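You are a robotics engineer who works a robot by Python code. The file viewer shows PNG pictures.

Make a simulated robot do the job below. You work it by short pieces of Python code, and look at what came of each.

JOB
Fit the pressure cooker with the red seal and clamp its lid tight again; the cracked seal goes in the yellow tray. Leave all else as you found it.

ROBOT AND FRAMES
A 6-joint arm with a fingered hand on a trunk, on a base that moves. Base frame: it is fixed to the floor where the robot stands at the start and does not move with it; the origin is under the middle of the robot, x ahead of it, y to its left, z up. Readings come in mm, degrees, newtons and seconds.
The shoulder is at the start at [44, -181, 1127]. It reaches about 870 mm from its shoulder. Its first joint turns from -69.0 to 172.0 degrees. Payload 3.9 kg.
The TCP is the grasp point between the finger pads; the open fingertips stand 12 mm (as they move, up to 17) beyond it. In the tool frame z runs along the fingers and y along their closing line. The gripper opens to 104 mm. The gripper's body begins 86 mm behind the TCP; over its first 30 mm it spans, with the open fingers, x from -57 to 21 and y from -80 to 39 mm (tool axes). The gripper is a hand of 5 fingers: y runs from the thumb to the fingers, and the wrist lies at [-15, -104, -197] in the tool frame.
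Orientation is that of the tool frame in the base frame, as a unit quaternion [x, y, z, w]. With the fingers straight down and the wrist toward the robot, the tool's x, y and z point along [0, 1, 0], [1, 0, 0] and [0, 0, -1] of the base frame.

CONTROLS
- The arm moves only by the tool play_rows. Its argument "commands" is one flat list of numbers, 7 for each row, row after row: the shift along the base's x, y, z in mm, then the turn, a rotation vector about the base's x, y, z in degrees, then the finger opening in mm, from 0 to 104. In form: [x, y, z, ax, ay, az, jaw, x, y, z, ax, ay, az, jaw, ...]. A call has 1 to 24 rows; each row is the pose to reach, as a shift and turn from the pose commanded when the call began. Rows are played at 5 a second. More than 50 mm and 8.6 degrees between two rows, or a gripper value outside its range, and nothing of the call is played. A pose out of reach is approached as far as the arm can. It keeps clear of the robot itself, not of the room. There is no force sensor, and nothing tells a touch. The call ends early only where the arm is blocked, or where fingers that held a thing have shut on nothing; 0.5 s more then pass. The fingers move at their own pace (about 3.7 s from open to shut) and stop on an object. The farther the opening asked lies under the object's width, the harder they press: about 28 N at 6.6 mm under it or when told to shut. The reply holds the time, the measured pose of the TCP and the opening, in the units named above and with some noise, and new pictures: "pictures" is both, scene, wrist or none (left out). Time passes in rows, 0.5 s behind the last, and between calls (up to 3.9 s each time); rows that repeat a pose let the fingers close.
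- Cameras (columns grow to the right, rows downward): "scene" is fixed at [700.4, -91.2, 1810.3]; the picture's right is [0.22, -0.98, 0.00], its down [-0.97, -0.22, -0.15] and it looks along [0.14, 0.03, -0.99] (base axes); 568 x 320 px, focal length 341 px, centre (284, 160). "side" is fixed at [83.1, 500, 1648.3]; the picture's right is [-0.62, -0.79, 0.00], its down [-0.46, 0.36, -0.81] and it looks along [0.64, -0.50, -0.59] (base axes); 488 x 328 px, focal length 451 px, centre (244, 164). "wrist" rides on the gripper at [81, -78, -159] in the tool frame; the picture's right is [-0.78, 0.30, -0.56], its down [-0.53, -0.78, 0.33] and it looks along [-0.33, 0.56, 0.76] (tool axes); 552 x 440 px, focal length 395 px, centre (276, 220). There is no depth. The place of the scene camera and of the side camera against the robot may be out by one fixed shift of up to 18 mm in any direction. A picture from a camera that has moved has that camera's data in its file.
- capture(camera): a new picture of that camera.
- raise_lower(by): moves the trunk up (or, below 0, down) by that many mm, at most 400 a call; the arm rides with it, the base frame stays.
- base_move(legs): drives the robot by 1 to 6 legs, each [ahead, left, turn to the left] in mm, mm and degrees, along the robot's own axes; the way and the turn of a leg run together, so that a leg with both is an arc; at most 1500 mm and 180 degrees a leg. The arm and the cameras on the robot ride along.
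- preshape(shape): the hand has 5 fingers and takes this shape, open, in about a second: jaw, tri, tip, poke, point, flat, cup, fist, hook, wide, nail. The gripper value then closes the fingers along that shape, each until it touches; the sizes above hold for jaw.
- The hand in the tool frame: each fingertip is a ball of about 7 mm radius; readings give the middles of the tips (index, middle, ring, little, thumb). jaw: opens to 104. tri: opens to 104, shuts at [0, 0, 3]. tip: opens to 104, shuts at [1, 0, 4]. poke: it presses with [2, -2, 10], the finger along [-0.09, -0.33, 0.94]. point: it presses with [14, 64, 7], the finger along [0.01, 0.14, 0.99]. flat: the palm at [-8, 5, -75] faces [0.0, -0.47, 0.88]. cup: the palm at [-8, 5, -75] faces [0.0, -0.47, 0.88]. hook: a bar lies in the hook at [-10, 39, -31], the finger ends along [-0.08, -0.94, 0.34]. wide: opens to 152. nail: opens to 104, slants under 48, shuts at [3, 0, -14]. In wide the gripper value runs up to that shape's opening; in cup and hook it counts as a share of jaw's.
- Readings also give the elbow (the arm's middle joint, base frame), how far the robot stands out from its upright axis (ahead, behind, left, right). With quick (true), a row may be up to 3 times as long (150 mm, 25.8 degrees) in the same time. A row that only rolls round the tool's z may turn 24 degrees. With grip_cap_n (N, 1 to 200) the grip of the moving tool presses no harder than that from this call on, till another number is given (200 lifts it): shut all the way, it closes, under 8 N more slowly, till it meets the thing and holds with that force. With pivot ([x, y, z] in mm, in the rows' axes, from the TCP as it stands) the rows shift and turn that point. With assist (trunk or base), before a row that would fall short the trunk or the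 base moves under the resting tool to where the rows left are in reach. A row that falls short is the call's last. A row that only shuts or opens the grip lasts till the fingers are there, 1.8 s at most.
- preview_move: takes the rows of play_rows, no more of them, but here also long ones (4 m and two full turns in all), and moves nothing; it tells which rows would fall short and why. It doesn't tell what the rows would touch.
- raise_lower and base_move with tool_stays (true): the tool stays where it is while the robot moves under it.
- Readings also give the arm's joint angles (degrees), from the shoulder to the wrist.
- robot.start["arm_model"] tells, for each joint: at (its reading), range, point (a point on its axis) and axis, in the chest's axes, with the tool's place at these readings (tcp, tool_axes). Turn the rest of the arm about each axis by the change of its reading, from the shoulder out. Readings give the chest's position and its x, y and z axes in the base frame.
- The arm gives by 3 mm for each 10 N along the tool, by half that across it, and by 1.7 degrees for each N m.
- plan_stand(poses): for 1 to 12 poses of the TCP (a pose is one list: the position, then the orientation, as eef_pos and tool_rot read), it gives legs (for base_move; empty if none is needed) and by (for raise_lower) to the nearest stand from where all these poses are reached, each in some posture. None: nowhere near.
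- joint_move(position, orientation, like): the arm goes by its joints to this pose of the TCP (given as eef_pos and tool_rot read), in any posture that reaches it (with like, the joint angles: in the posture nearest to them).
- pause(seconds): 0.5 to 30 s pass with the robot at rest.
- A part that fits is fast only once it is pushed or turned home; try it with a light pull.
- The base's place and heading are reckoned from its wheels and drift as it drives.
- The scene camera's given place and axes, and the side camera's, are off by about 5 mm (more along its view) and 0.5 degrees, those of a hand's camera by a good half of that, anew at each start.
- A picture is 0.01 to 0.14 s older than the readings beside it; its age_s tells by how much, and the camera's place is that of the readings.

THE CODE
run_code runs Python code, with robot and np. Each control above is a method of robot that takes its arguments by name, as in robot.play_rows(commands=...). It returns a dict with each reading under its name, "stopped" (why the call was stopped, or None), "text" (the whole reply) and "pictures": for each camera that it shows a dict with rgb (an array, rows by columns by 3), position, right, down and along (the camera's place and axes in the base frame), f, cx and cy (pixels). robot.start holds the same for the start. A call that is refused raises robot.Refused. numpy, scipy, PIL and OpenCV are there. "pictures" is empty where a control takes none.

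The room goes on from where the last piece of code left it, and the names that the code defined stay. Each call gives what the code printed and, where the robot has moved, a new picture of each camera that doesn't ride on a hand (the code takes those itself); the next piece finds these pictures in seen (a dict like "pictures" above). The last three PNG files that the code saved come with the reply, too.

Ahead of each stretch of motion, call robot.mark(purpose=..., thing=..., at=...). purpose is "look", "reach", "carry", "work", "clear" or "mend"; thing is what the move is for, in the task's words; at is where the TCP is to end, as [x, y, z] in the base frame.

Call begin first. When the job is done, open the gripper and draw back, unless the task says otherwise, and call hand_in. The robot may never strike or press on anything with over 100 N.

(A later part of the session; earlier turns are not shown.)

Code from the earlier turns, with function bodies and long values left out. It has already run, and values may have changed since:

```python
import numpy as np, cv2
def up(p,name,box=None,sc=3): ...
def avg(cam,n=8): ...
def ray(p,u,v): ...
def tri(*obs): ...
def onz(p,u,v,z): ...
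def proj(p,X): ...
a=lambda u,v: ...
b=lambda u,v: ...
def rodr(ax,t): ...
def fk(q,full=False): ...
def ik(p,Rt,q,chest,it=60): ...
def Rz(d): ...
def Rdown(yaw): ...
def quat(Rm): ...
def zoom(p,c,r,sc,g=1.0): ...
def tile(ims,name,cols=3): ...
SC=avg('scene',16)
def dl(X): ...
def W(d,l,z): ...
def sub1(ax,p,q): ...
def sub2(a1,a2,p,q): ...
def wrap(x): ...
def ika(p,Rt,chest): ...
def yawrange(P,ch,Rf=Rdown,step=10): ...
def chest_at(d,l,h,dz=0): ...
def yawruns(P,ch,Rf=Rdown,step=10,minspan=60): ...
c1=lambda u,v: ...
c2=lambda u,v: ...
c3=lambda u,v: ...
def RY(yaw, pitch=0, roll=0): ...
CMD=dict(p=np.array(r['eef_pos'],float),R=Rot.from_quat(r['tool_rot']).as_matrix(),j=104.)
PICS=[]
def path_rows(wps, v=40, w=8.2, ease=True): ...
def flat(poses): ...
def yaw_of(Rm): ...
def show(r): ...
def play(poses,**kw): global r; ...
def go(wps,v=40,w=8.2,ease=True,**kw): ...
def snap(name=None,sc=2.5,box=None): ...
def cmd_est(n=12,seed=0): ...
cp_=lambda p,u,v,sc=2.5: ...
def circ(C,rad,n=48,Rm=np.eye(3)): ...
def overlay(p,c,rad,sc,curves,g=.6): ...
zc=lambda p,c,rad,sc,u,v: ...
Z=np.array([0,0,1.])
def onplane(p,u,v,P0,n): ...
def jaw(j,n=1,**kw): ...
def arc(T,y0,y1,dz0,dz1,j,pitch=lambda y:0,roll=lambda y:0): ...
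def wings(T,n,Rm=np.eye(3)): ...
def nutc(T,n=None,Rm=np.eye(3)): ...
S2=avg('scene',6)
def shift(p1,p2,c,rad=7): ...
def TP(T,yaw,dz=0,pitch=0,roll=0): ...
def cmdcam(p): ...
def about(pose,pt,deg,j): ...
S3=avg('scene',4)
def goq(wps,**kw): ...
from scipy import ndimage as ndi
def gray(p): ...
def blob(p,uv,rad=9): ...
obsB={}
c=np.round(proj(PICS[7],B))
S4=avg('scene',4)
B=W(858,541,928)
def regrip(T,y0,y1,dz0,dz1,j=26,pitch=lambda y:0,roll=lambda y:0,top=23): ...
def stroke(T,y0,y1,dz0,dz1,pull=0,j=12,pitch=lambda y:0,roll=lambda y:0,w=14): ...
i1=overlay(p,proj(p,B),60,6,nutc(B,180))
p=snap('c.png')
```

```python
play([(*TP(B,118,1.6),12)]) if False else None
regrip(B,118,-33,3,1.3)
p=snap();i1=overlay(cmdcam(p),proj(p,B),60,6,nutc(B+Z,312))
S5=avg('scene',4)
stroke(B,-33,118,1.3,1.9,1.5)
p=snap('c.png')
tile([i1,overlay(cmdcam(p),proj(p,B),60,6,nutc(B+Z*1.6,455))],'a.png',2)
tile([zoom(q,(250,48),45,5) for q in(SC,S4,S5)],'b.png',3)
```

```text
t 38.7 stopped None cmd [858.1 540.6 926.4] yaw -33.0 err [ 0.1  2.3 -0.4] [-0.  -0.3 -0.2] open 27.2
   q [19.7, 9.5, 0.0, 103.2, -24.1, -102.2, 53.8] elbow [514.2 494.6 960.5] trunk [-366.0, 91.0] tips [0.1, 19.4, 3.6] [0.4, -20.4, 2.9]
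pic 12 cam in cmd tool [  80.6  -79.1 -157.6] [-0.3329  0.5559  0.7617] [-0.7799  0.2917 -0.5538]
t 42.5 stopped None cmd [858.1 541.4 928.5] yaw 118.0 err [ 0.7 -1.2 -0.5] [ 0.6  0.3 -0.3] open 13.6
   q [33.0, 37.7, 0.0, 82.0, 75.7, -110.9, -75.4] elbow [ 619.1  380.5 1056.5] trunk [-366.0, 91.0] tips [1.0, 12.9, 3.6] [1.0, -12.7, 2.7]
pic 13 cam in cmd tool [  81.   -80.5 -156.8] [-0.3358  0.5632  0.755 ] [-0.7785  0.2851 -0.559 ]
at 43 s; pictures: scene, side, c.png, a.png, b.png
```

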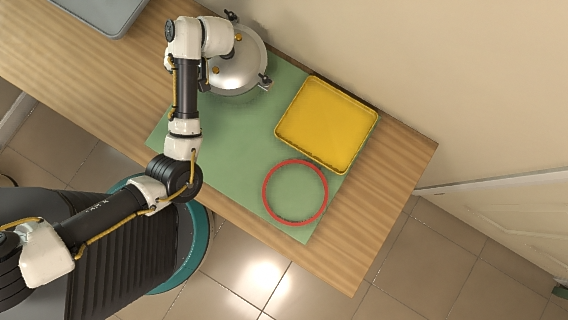

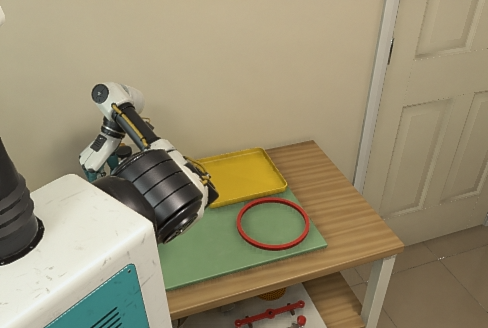

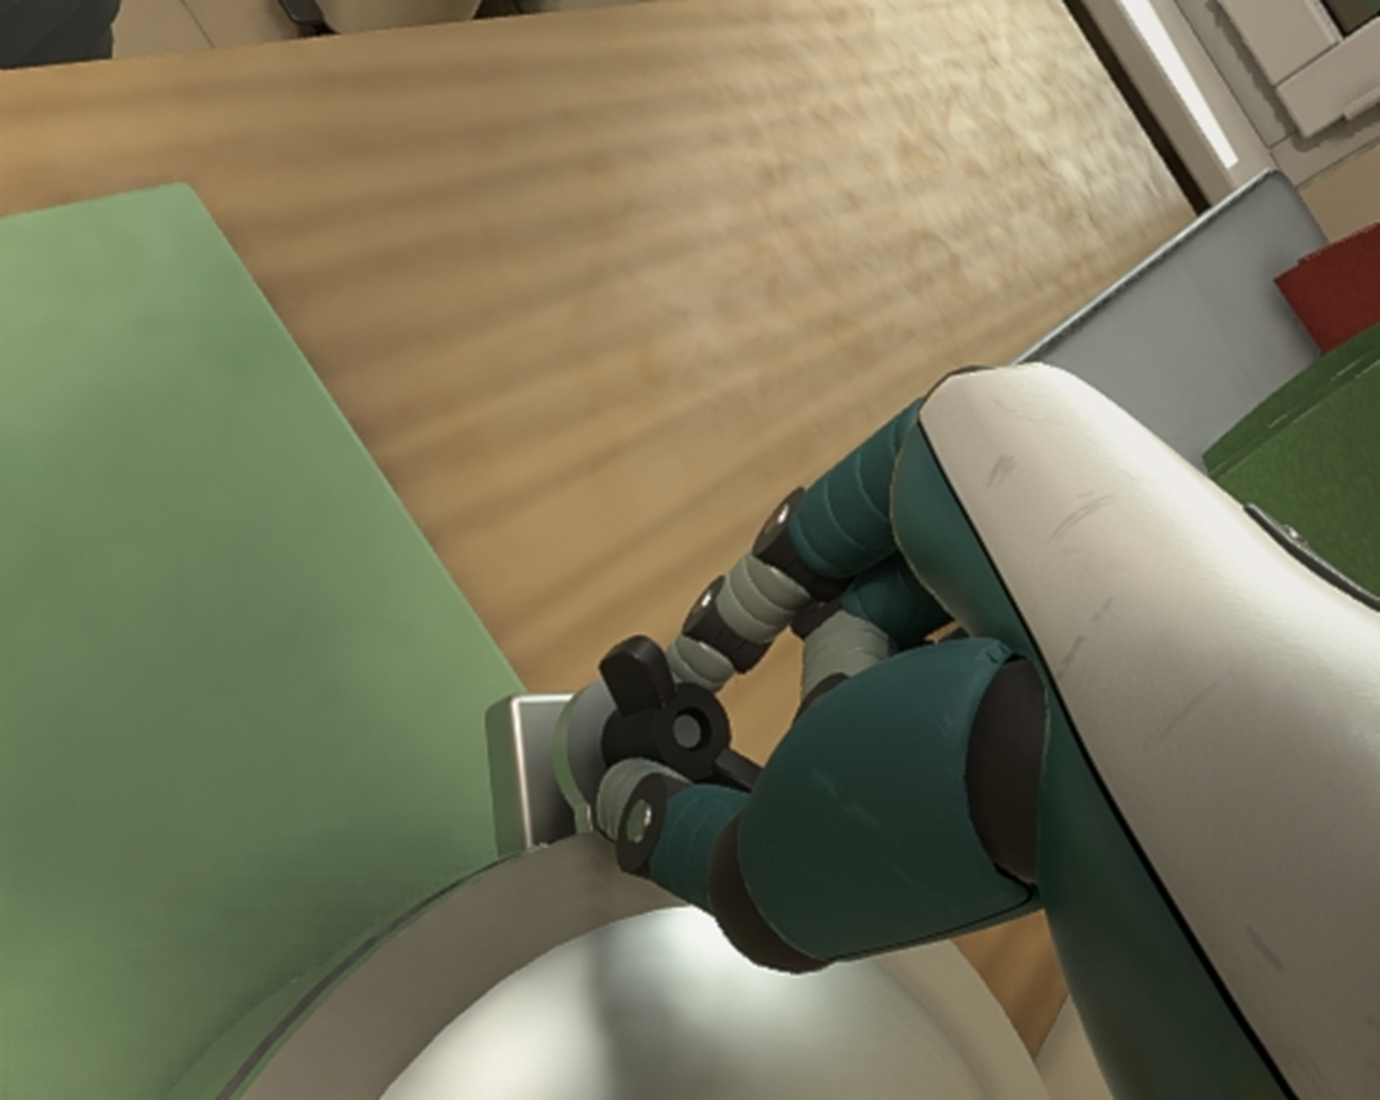

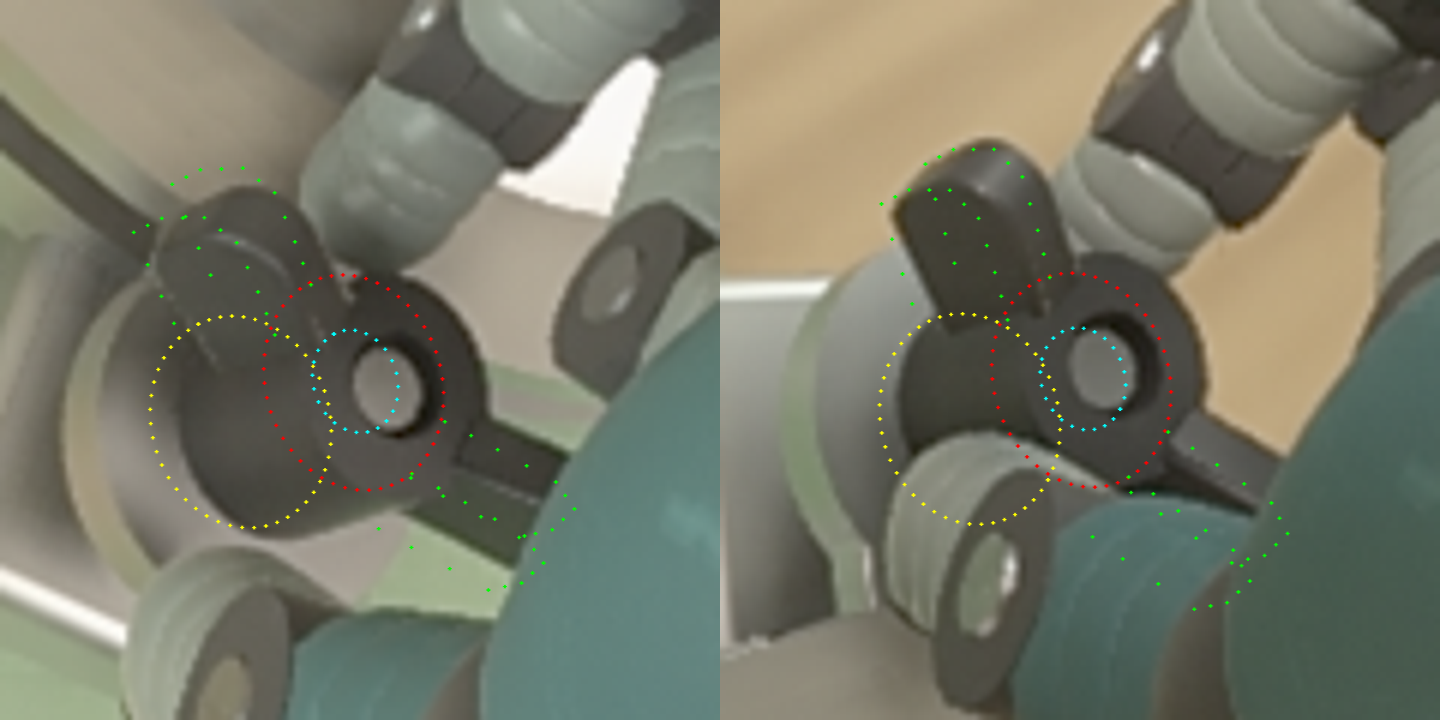

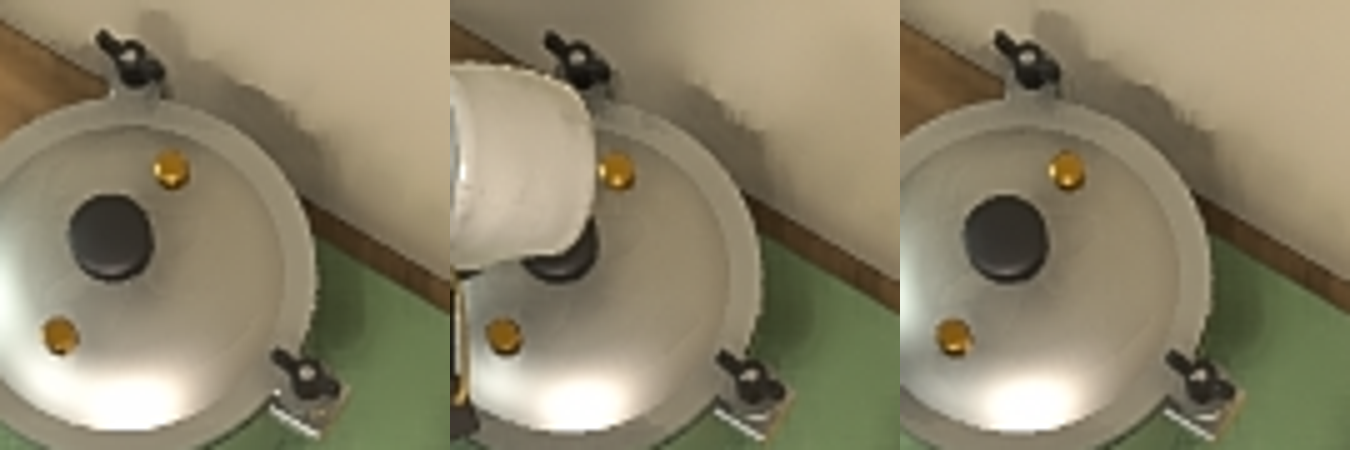

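```python
p=snap()
ims=[]
for i,uv in {9:(671,731),11:(682,733),14:(688,731)}.items():
    q=cmdcam(PICS[i]);o=blob(q,np.array(uv)/2.5-.5);print(i,o,dl(onz(q,*o[0],928)))
    T=onz(q,*o[0],928.5)
    ims.append(overlay(q,o[0],22,12,[circ(T,3.3,24),circ(T+Z*1,8.7),circ(T+Z*2.5,8.7)],.5))
tile(ims,'a.png',3)
```

```text
pic 14 cam in cmd tool [  81.   -80.5 -156.8] [-0.3358  0.5632  0.755 ] [-0.7785  0.2851 -0.559 ]
9 (array([268.14704181, 292.18860519]), np.float64(112.05555555555556)) [856.7 541.1 928. ]
11 (array([272.39124362, 293.50216582]), np.float64(114.3611111111111)) [858.8 543.3 928. ]
14 (array([274.20484038, 292.14051821]), np.float64(107.02777777777777)) [858.7 544.1 928. ]
at 43 s; pictures: a.png
```

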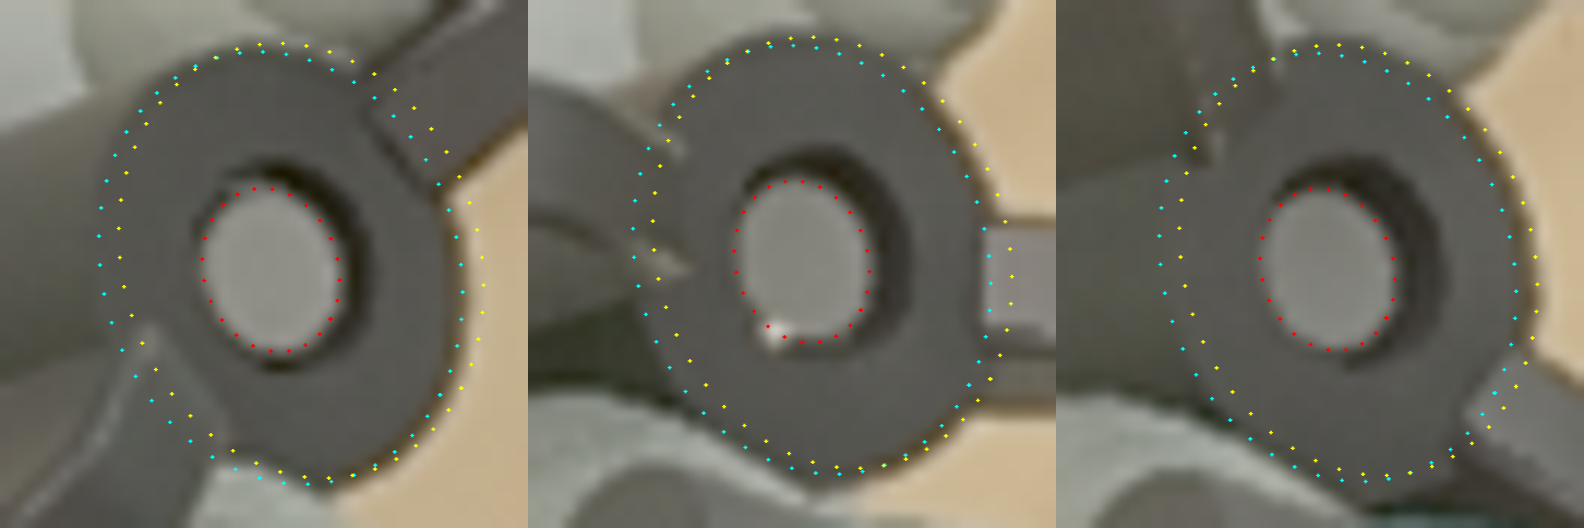

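```python
B=W(858.3,541.3,929)
IDX=np.array([.5,35,4.3])
def FP(T,th,yaw,dz,rho=19.5,pitch=0,roll=0):
    Rm=RY(yaw,pitch,roll);return T+W(rho*np.cos(np.radians(th)),rho*np.sin(np.radians(th)),dz-1.5)-Rm@IDX,Rm
def spinrows(T,th0,th1,yaw,dz0,dz1,step=22,j=56,**kw):
    n=int(np.ceil(abs(th1-th0)/step))
    return [(*FP(T,th0+(th1-th0)*f,yaw,dz0+(dz1-dz0)*f,**kw),j) for f in np.linspace(0,1,n+1)[1:]]
robot.mark(purpose='work',thing='near wing nut',at=FP(B,60,0,4)[0].round().tolist())
wps=[(*TP(B,118,22),56,14),(*TP(B,108,27),56),(*FP(B,95,15,21),56),(*FP(B,98,0,12),56,14),(*FP(B,105,0,2.6),56,10)]
play([(CMD['p'],CMD['R'],28)]+path_rows(wps,w=18),quick=True)
p=snap('c.png')
tile([overlay(cmdcam(p),proj(p,B),60,7,nutc(B+Z*2.6,455))],'a.png',1)
```

```text
t 46.1 stopped None cmd [818.3 559.6 934.4] yaw 0.0 err [ 0.3 -2.3  0.3] [ 0.1 -0.1 -0.2] open 55.8
   q [9.8, 15.0, 0.0, 120.6, -4.7, -97.4, 31.6] elbow [485.7 440.5 950.5] trunk [-366.0, 91.0] tips [-0.5, 35.5, 4.2] [-0.4, -36.5, 3.0]
pic 15 cam in cmd tool [  80.2  -79.1 -158.6] [-0.3351  0.5565  0.7603] [-0.7785  0.291  -0.5562]
at 46 s; pictures: scene, side, c.png, a.png
```

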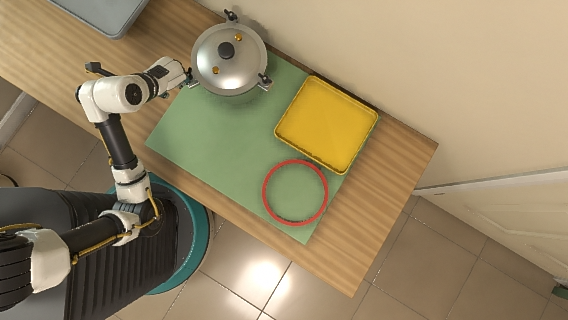

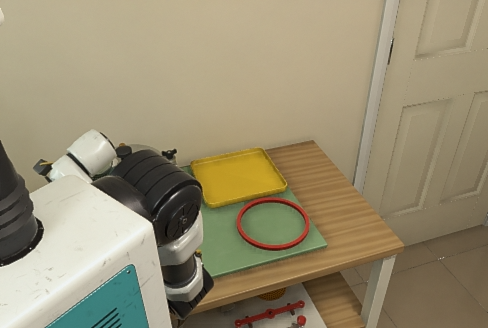

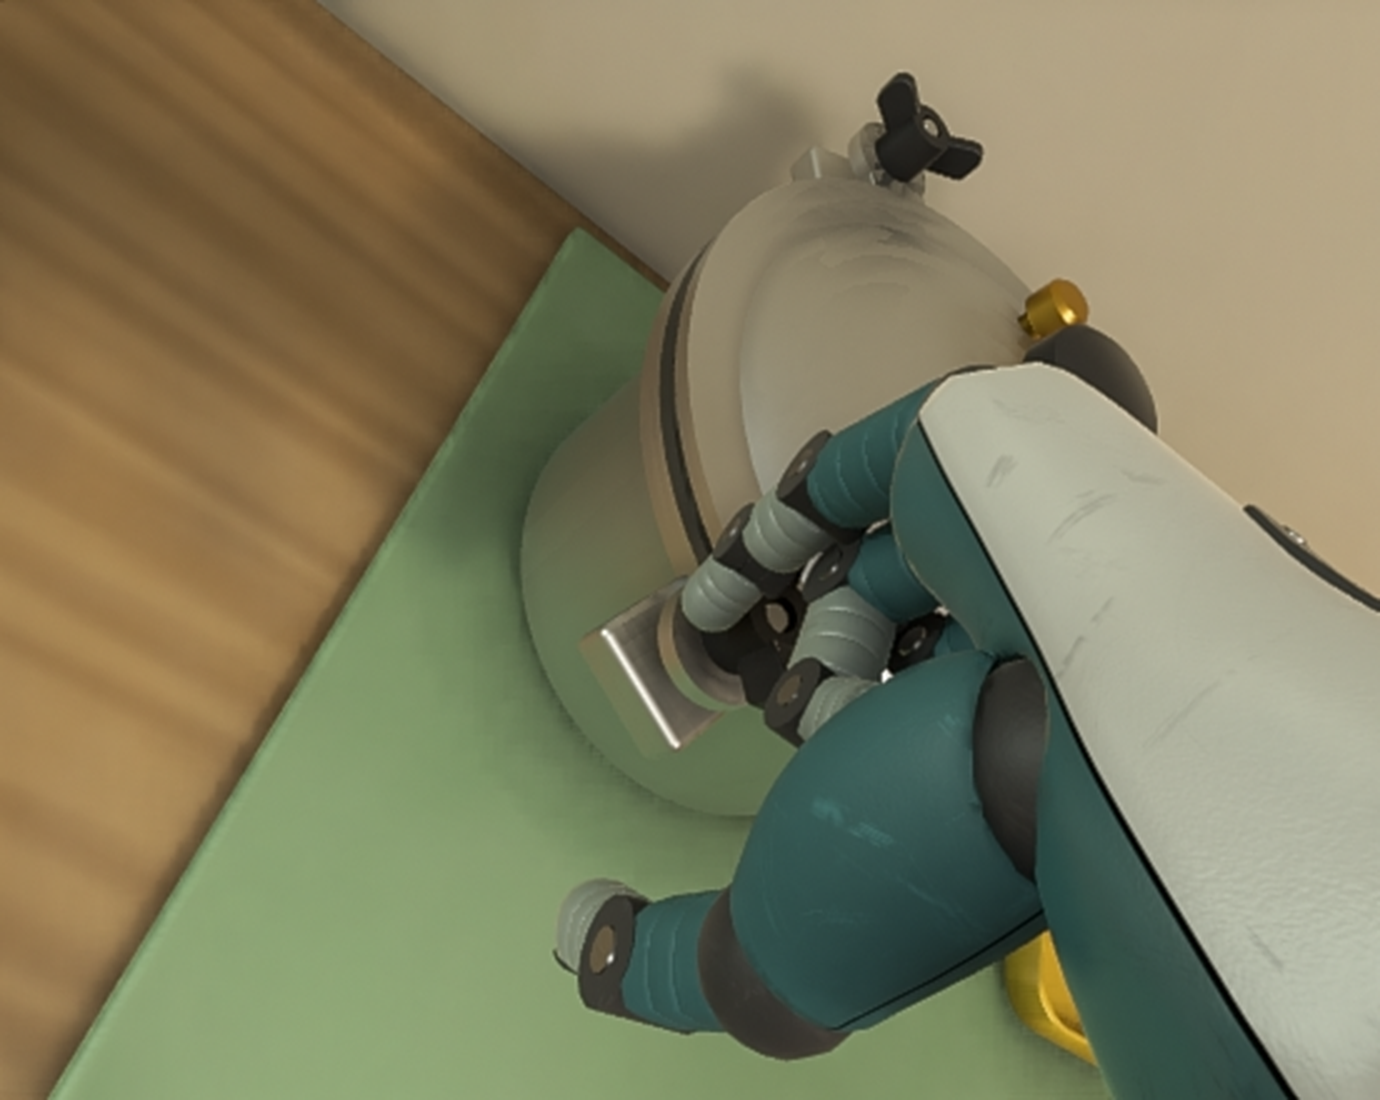

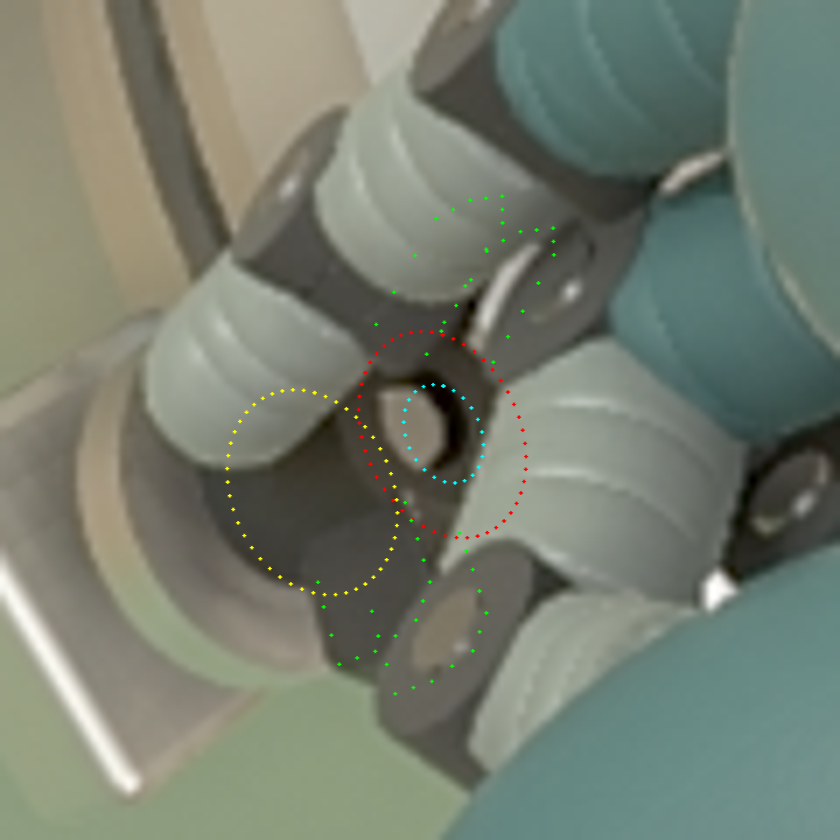

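```python
rows=spinrows(B,105,420,0,2.2,3.6,rho=20.3)
pe_=TP(B,0,3.6)
p1=FP(B,30,0,2,rho=23)
rows+=[(*p1,28),((p1[0]+pe_[0])/2,p1[1],28),((p1[0]+3*pe_[0])/4,p1[1],28),(*pe_,28),(*pe_,28)]
play(rows)
p=snap('c.png')
tile([overlay(cmdcam(p),proj(p,B),60,7,nutc(B+Z*4,720))],'a.png',1)
```

```text
t 50.6 stopped None cmd [858.6 541.  929.7] yaw 0.0 err [ 0.8  1.1 -0.1] [ 0.1 -0.1 -0.2] open 25.7
   q [12.1, 22.0, 0.0, 113.7, 2.1, -92.8, 34.2] elbow [512.3 413.4 967.9] trunk [-366.0, 91.0] tips [1.8, 13.3, 1.9] [0.2, -15.1, 1.4]
pic 16 cam in cmd tool [  81.   -77.2 -157.7] [-0.3337  0.5566  0.7609] [-0.7789  0.2919 -0.5551]
at 51 s; pictures: scene, side, c.png, a.png
```

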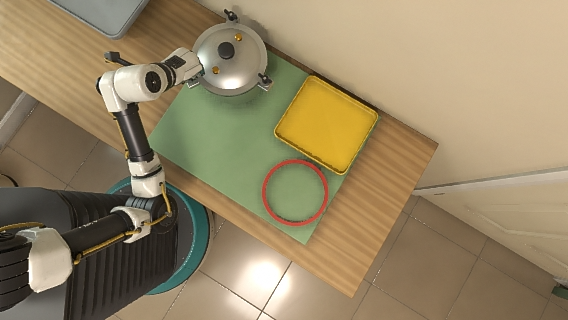

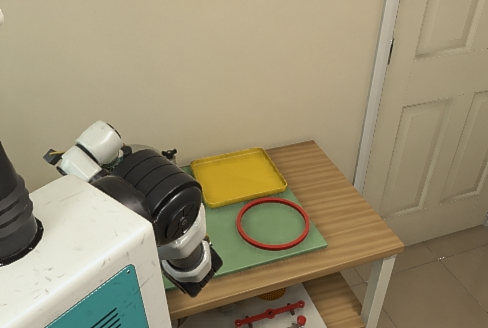

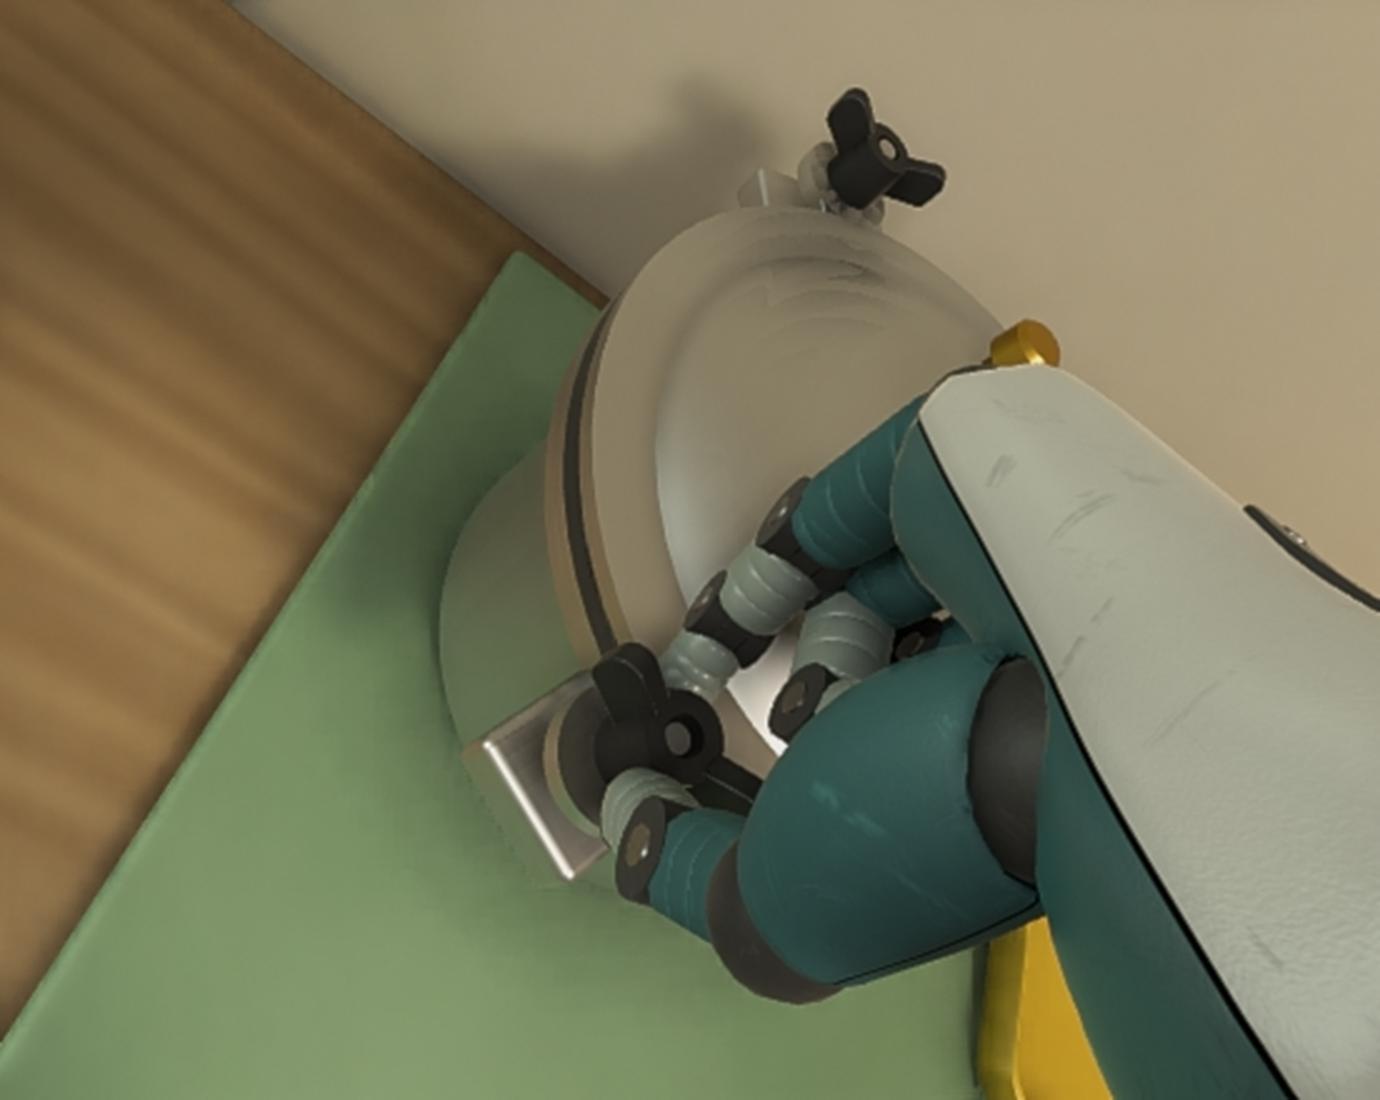

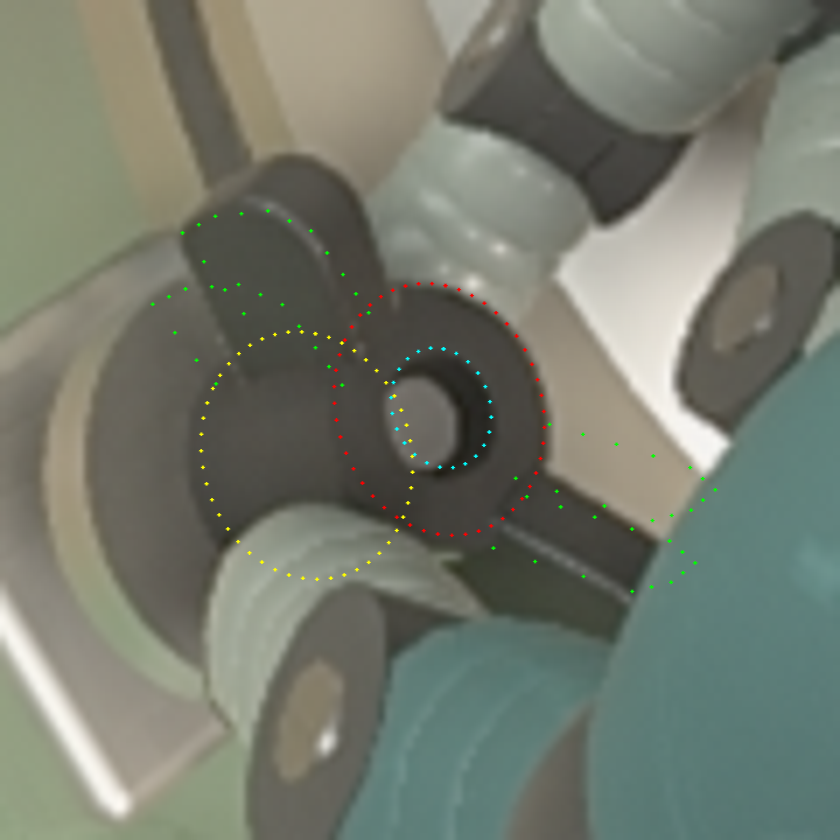

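```python
stroke(B,0,100,3.6,4.2,2.2,w=12)
p=snap('c.png')
tile([overlay(cmdcam(p),proj(p,B),60,7,nutc(B+Z*4.6,800)+[circ(B-Z*17.5,16.3)])],'a.png',1)
```

```text
t 53.8 stopped None cmd [858.5 541.6 932.5] yaw 100.0 err [ 1.2  0.1 -2.2] [ 0.7  0.1 -0.3] open 14.3
   q [25.0, 43.3, 0.0, 91.9, 78.2, -96.9, -57.3] elbow [ 599.2  340.2 1053.2] trunk [-366.0, 91.0] tips [0.8, 13.0, 3.3] [1.7, -14.0, 2.3]
pic 17 cam in cmd tool [  80.6  -80.4 -156.5] [-0.3328  0.5643  0.7554] [-0.7778  0.2885 -0.5582]
at 54 s; pictures: scene, side, c.png, a.png
```

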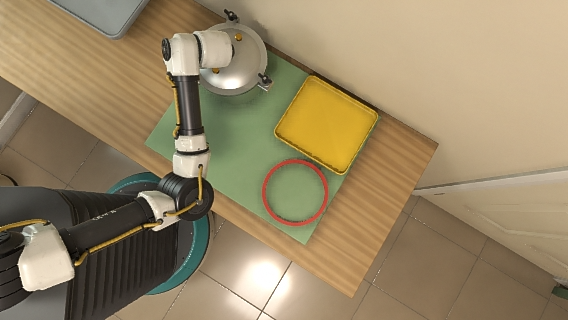

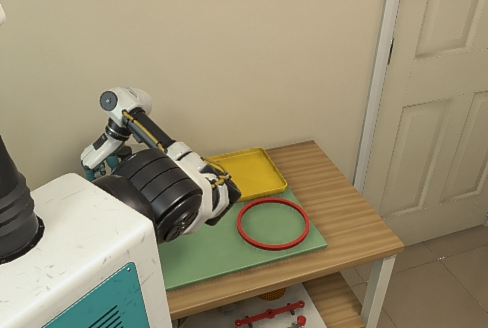

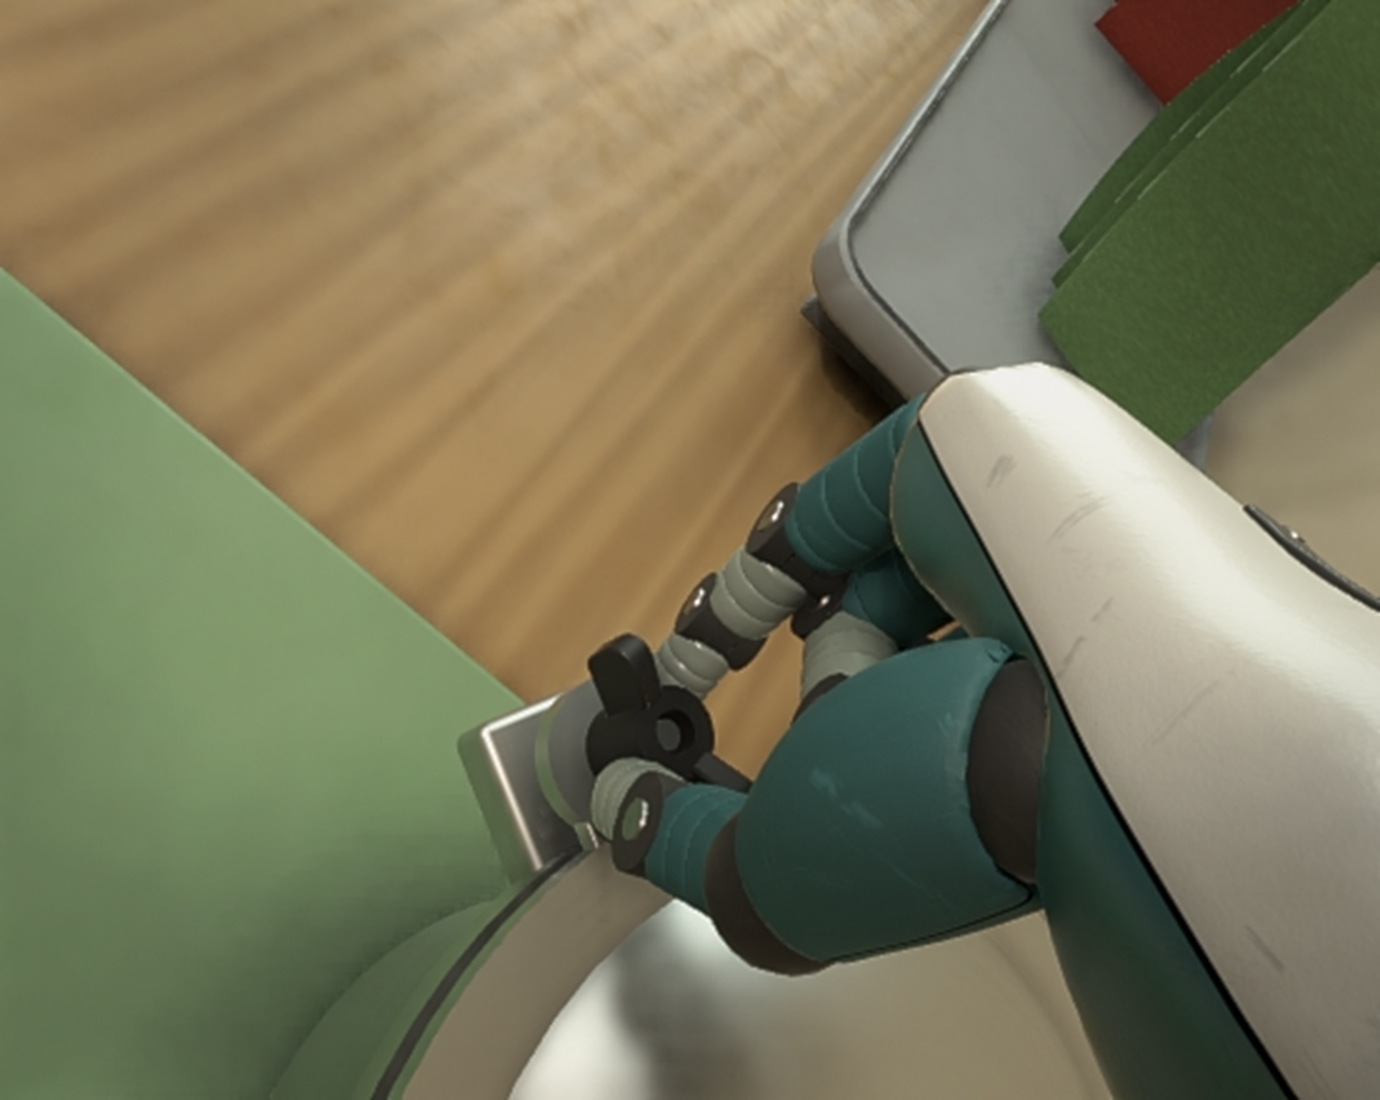

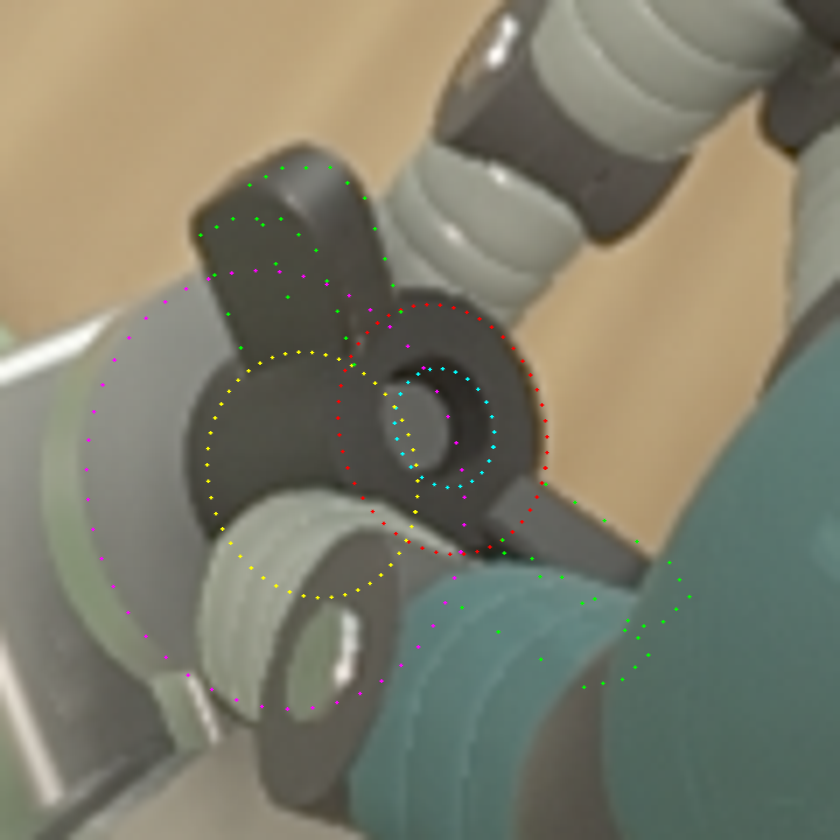

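```python
p=snap()
def recess(p,uv):
    q=cmdcam(p);o=blob(q,np.array(uv)/2.5-.5);T=onz(q,*o[0],929)
    d=proj(q,T+Z)-proj(q,T);k=np.linalg.norm(d);d/=k
    ts=np.arange(-10,24,.25);g=gray(p)
    pr=np.mean([ndi.map_coordinates(g,[o[0][1]+ts*d[1]+e*d[0],o[0][0]+ts*d[0]-e*d[1]],order=3) for e in(-1,0,1)],0)
    return ts,pr,k,o
import matplotlib;matplotlib.use('Agg');import matplotlib.pyplot as plt
plt.figure(figsize=(14,6))
ims=[]
for i,uv,n in((5,(665,735),0),(9,(671,731),180),(11,(682,733),312),(14,(688,731),455),(16,(678,738),700),(18,(668,735),790)):
    ts,pr,k,o=recess(PICS[i],uv);gr=np.gradient(pr);m=(ts>2)&(ts<8);e=ts[m][np.argmin(gr[m])]
    plt.plot((ts-e)/k,np.sqrt(np.clip(pr,0,None)),label=str(n));print(n,k,o[1]);ims.append(zoom(PICS[i],tuple(np.round(o[0]).astype(int)),22,10,.5))
plt.legend();plt.grid();plt.xticks(range(-10,16));plt.savefig('b.png');tile(ims,'a.png')
```

```text
pic 18 cam in cmd tool [  80.6  -80.4 -156.5] [-0.3328  0.5643  0.7554] [-0.7778  0.2885 -0.5582]
Traceback (most recent call last):
  File "code32", line 9, in <module>
    import matplotlib;matplotlib.use('Agg');import matplotlib.pyplot as plt
    ^^^^^^^^^^^^^^^^^
ModuleNotFoundError: No module named 'matplotlib'
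at 54 s; pictures: none, as the robot has not moved
```

```python
ims=[]
for i,uv,n in((5,(665,735),0),(9,(671,731),180),(11,(682,733),312),(14,(688,731),455),(16,(678,738),700),(18,(668,735),790)):
    ts,pr,k,o=recess(PICS[i],uv);gr=np.gradient(pr);m=(ts>2)&(ts<8);e=ts[m][np.argmin(gr[m])]
    m=(ts>12);e2=ts[m][np.argmax(gr[m])]
    print(n,round(k,2),round(o[1]),'stud edge',e,'hub edge',e2,'gap',round((e2-e)/k,2));ims.append(zoom(PICS[i],tuple(np.round(o[0]).astype(int)),22,10,.5))
tile(ims,'a.png')
```

```text
0 1.17 109 stud edge 5.25 hub edge 15.25 gap 8.55
180 1.2 112 stud edge 5.5 hub edge 16.25 gap 8.97
312 1.2 114 stud edge 5.5 hub edge 17.0 gap 9.57
455 1.21 107 stud edge 5.25 hub edge 17.5 gap 10.12
700 1.19 100 stud edge 5.0 hub edge 18.25 gap 11.09
790 1.17 93 stud edge 5.0 hub edge 18.5 gap 11.57
at 54 s; pictures: a.png
```

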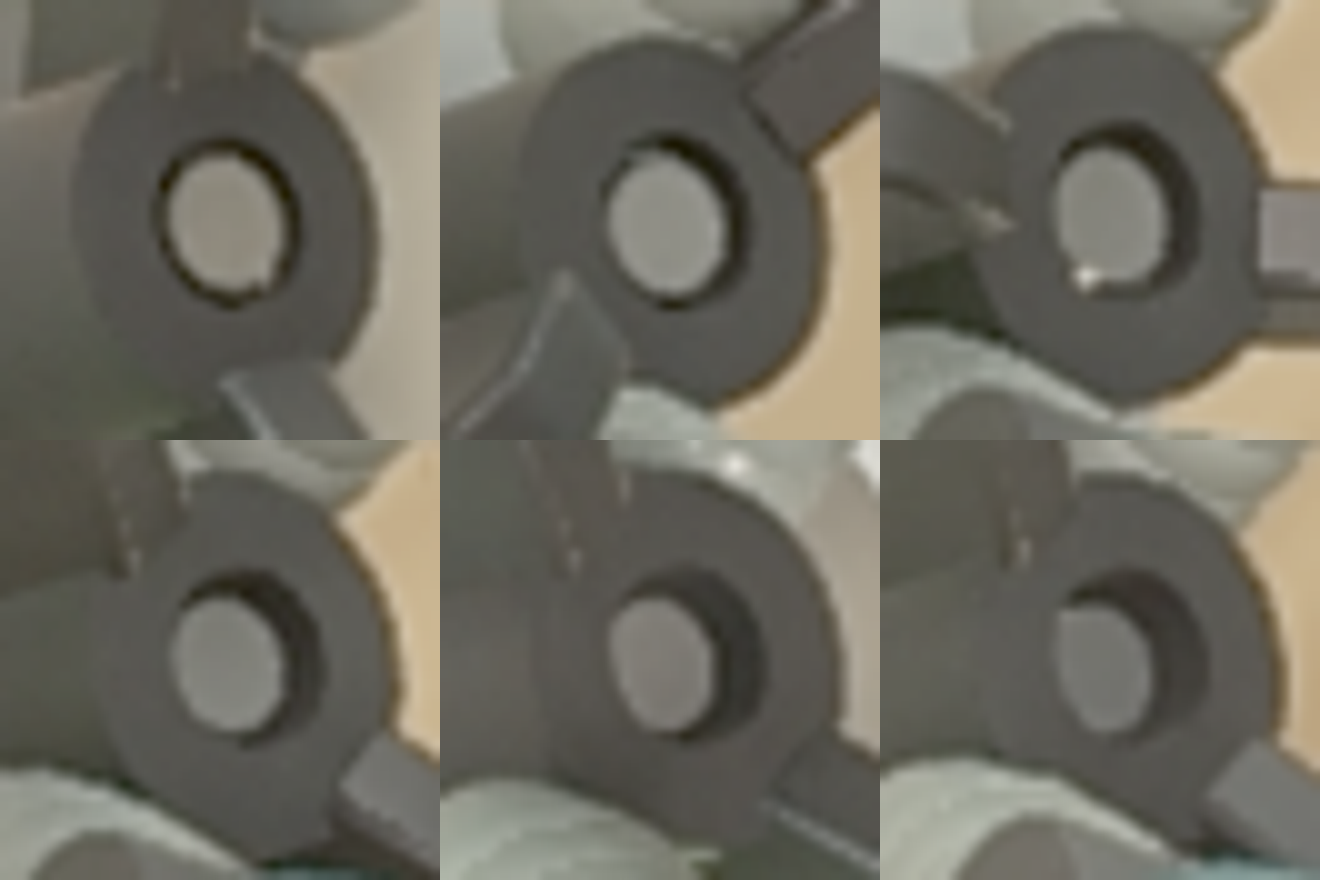

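```python
go([(CMD['p']+Z*3.2,CMD['R'],12)],v=2)
p=snap('c.png')
tile([overlay(cmdcam(p),proj(p,B),60,7,nutc(B+Z*3.2,790)+[circ(B-Z*17.5,16.3)])],'a.png',1)
```

```text
t 54.9 stopped None cmd [858.5 541.6 935.7] yaw 100.0 err [-0.1 -1.4 -2.1] [ 0.1 -0.  -0.1] open 14.3
   q [25.2, 43.3, 0.0, 92.3, 78.0, -97.4, -56.9] elbow [ 601.2  338.8 1054.5] trunk [-366.0, 91.0] tips [0.8, 13.0, 3.3] [0.0, -14.1, 2.6]
pic 19 cam in cmd tool [  80.5  -79.6 -156.8] [-0.3341  0.5574  0.76  ] [-0.7777  0.2924 -0.5564]
at 55 s; pictures: scene, side, c.png, a.png
```

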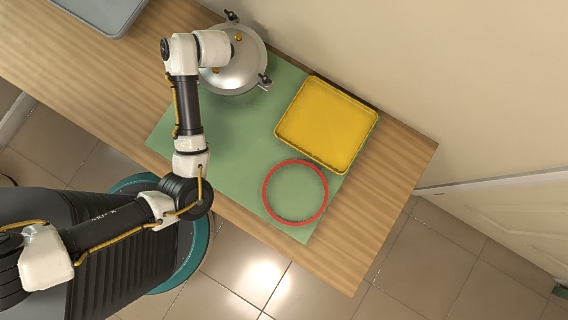

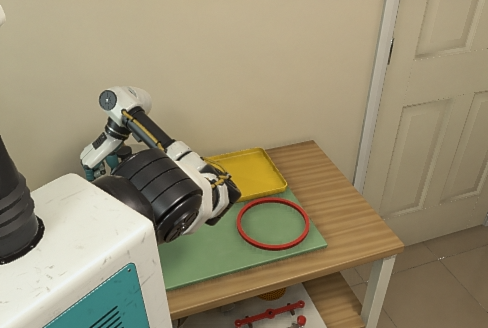

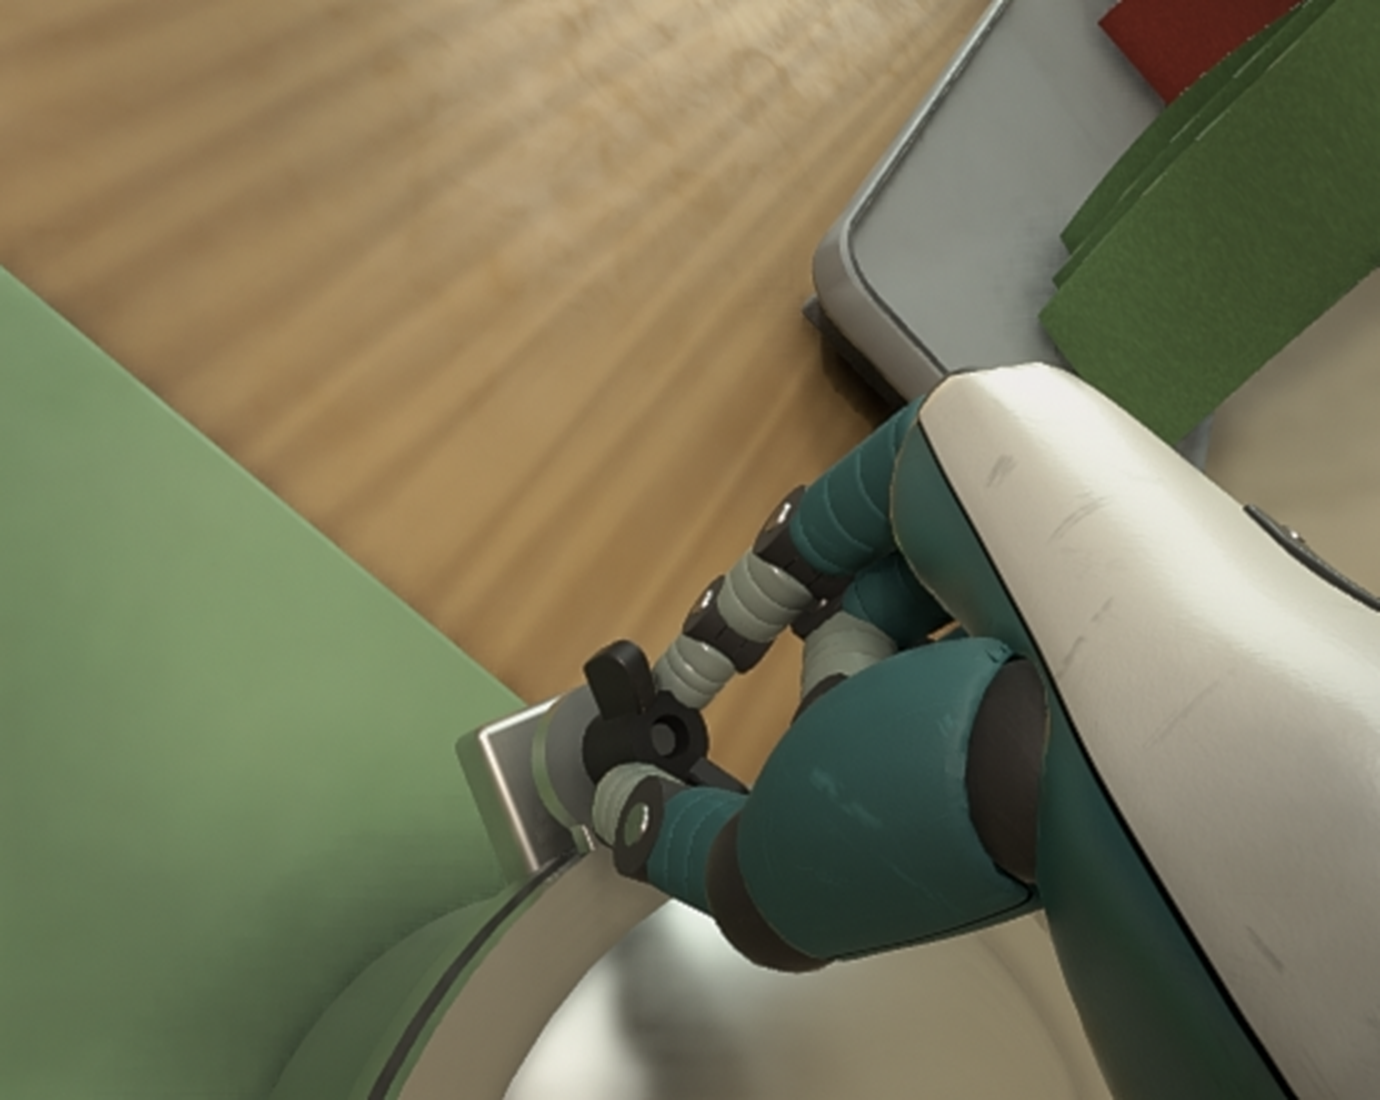

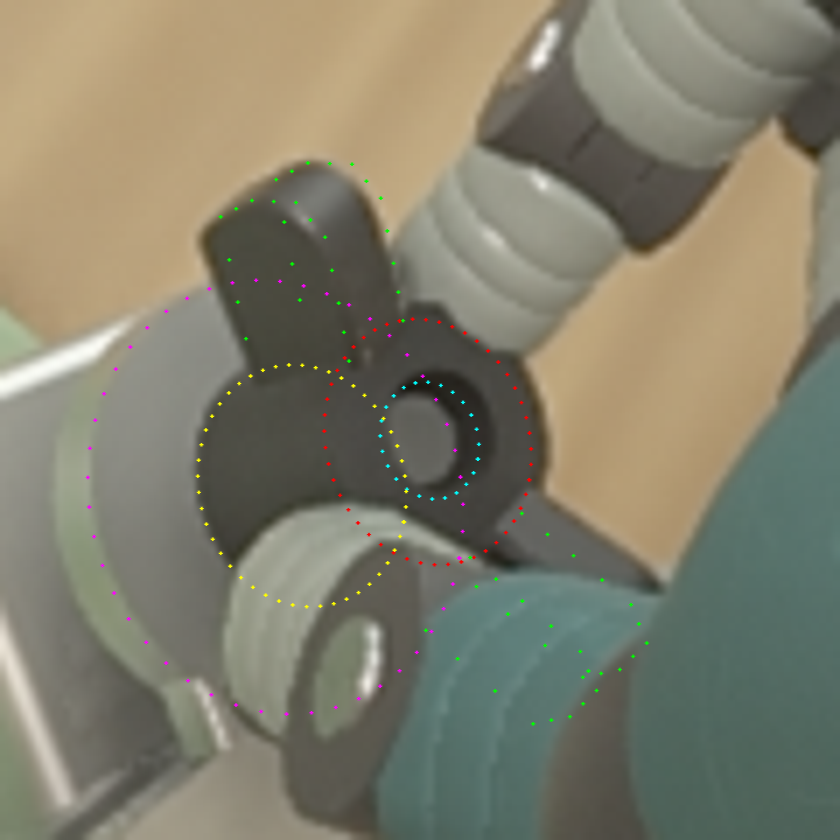

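```python
p=snap();ims=[]
for i,uv,n in((16,(678,738),700),(18,(668,735),790),(20,(663,739),790)):
    ts,pr,k,o=recess(PICS[i],uv);gr=np.gradient(pr);m=(ts>2)&(ts<8);e=ts[m][np.argmin(gr[m])]
    m=(ts>12);e2=ts[m][np.argmax(gr[m])]
    print(n,round(k,2),round(o[1]),'stud edge',e,'hub edge',e2,'gap',round((e2-e)/k,2));ims.append(zoom(PICS[i],tuple(np.round(o[0]).astype(int)-[15,0]),50,5,.5))
tile(ims,'a.png')
```

```text
pic 20 cam in cmd tool [  80.5  -79.6 -156.8] [-0.3341  0.5574  0.76  ] [-0.7777  0.2924 -0.5564]
700 1.19 100 stud edge 5.0 hub edge 18.25 gap 11.09
790 1.17 93 stud edge 5.0 hub edge 18.5 gap 11.57
790 1.14 91 stud edge 5.0 hub edge 18.25 gap 11.61
at 55 s; pictures: a.png
```

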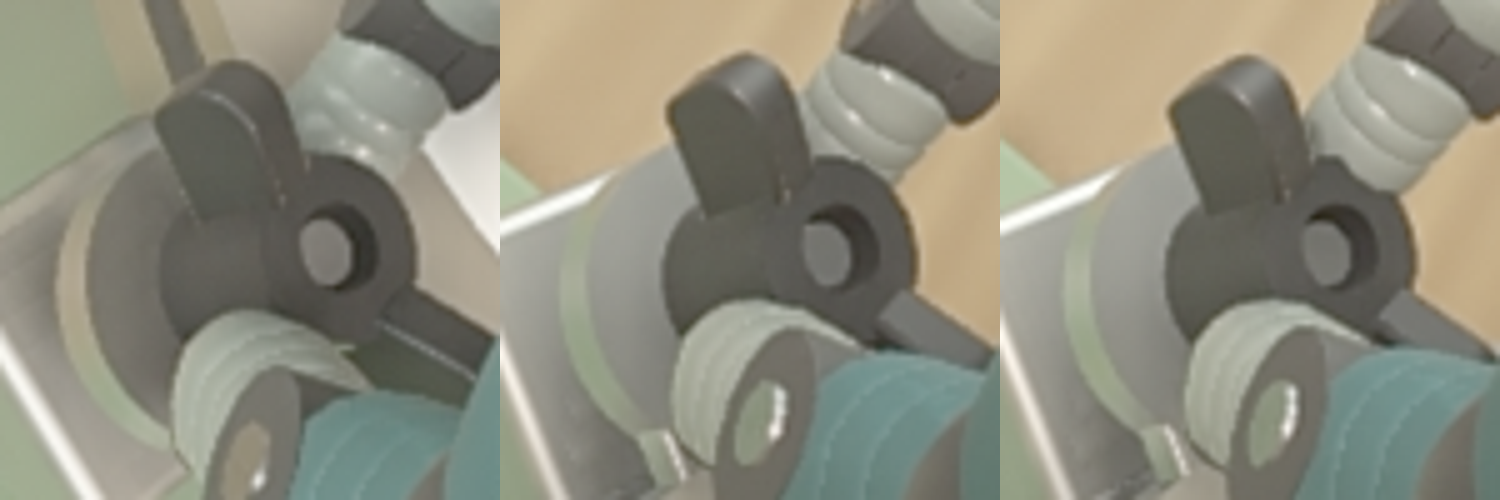

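```python
PITCH=1.37/360
wps=[(*TP(B,100,24),56,10),(*TP(B,92,28),56),(*FP(B,72,15,22),56),(*FP(B,75,0,13),56,14),(*FP(B,85,0,3),56,10)]
play([(CMD['p'],CMD['R'],28)]+path_rows(wps,w=18),quick=True)
play(spinrows(B,85,710,0,2.8,4.8,step=26.1,rho=20.5))
p=snap('c.png')
tile([overlay(cmdcam(p),proj(p,B),60,7,nutc(B+Z*5.2,1370)+[circ(B-Z*17.5,16.3)])],'a.png',1)
```

```text
t 58.1 stopped None cmd [825.  560.2 934.8] yaw 0.0 err [ 1.2 -0.1 -0.7] [ 0.2 -0.  -0.4] open 55.1
   q [11.0, 15.1, 0.0, 119.0, -4.6, -97.0, 31.5] elbow [489.2 438.2 953.9] trunk [-366.0, 91.0] tips [-0.1, 34.6, 3.6] [-0.1, -36.3, 3.3]
t 63.4 stopped None cmd [843.5 537.2 936.6] yaw 0.0 err [ 0.7 -0.4 -0.5] [ 0.   0.2 -0.2] open 58.2
   q [10.5, 22.9, 0.0, 117.6, 2.7, -95.4, 35.3] elbow [508.5 402.3 967.2] trunk [-366.0, 91.0] tips [-0.1, 37.0, 4.1] [-0.1, -36.3, 3.3]
pic 21 cam in cmd tool [  80.3  -77.3 -159.7] [-0.337   0.5533  0.7618] [-0.7774  0.2929 -0.5567]
at 63 s; pictures: scene, side, c.png, a.png
```

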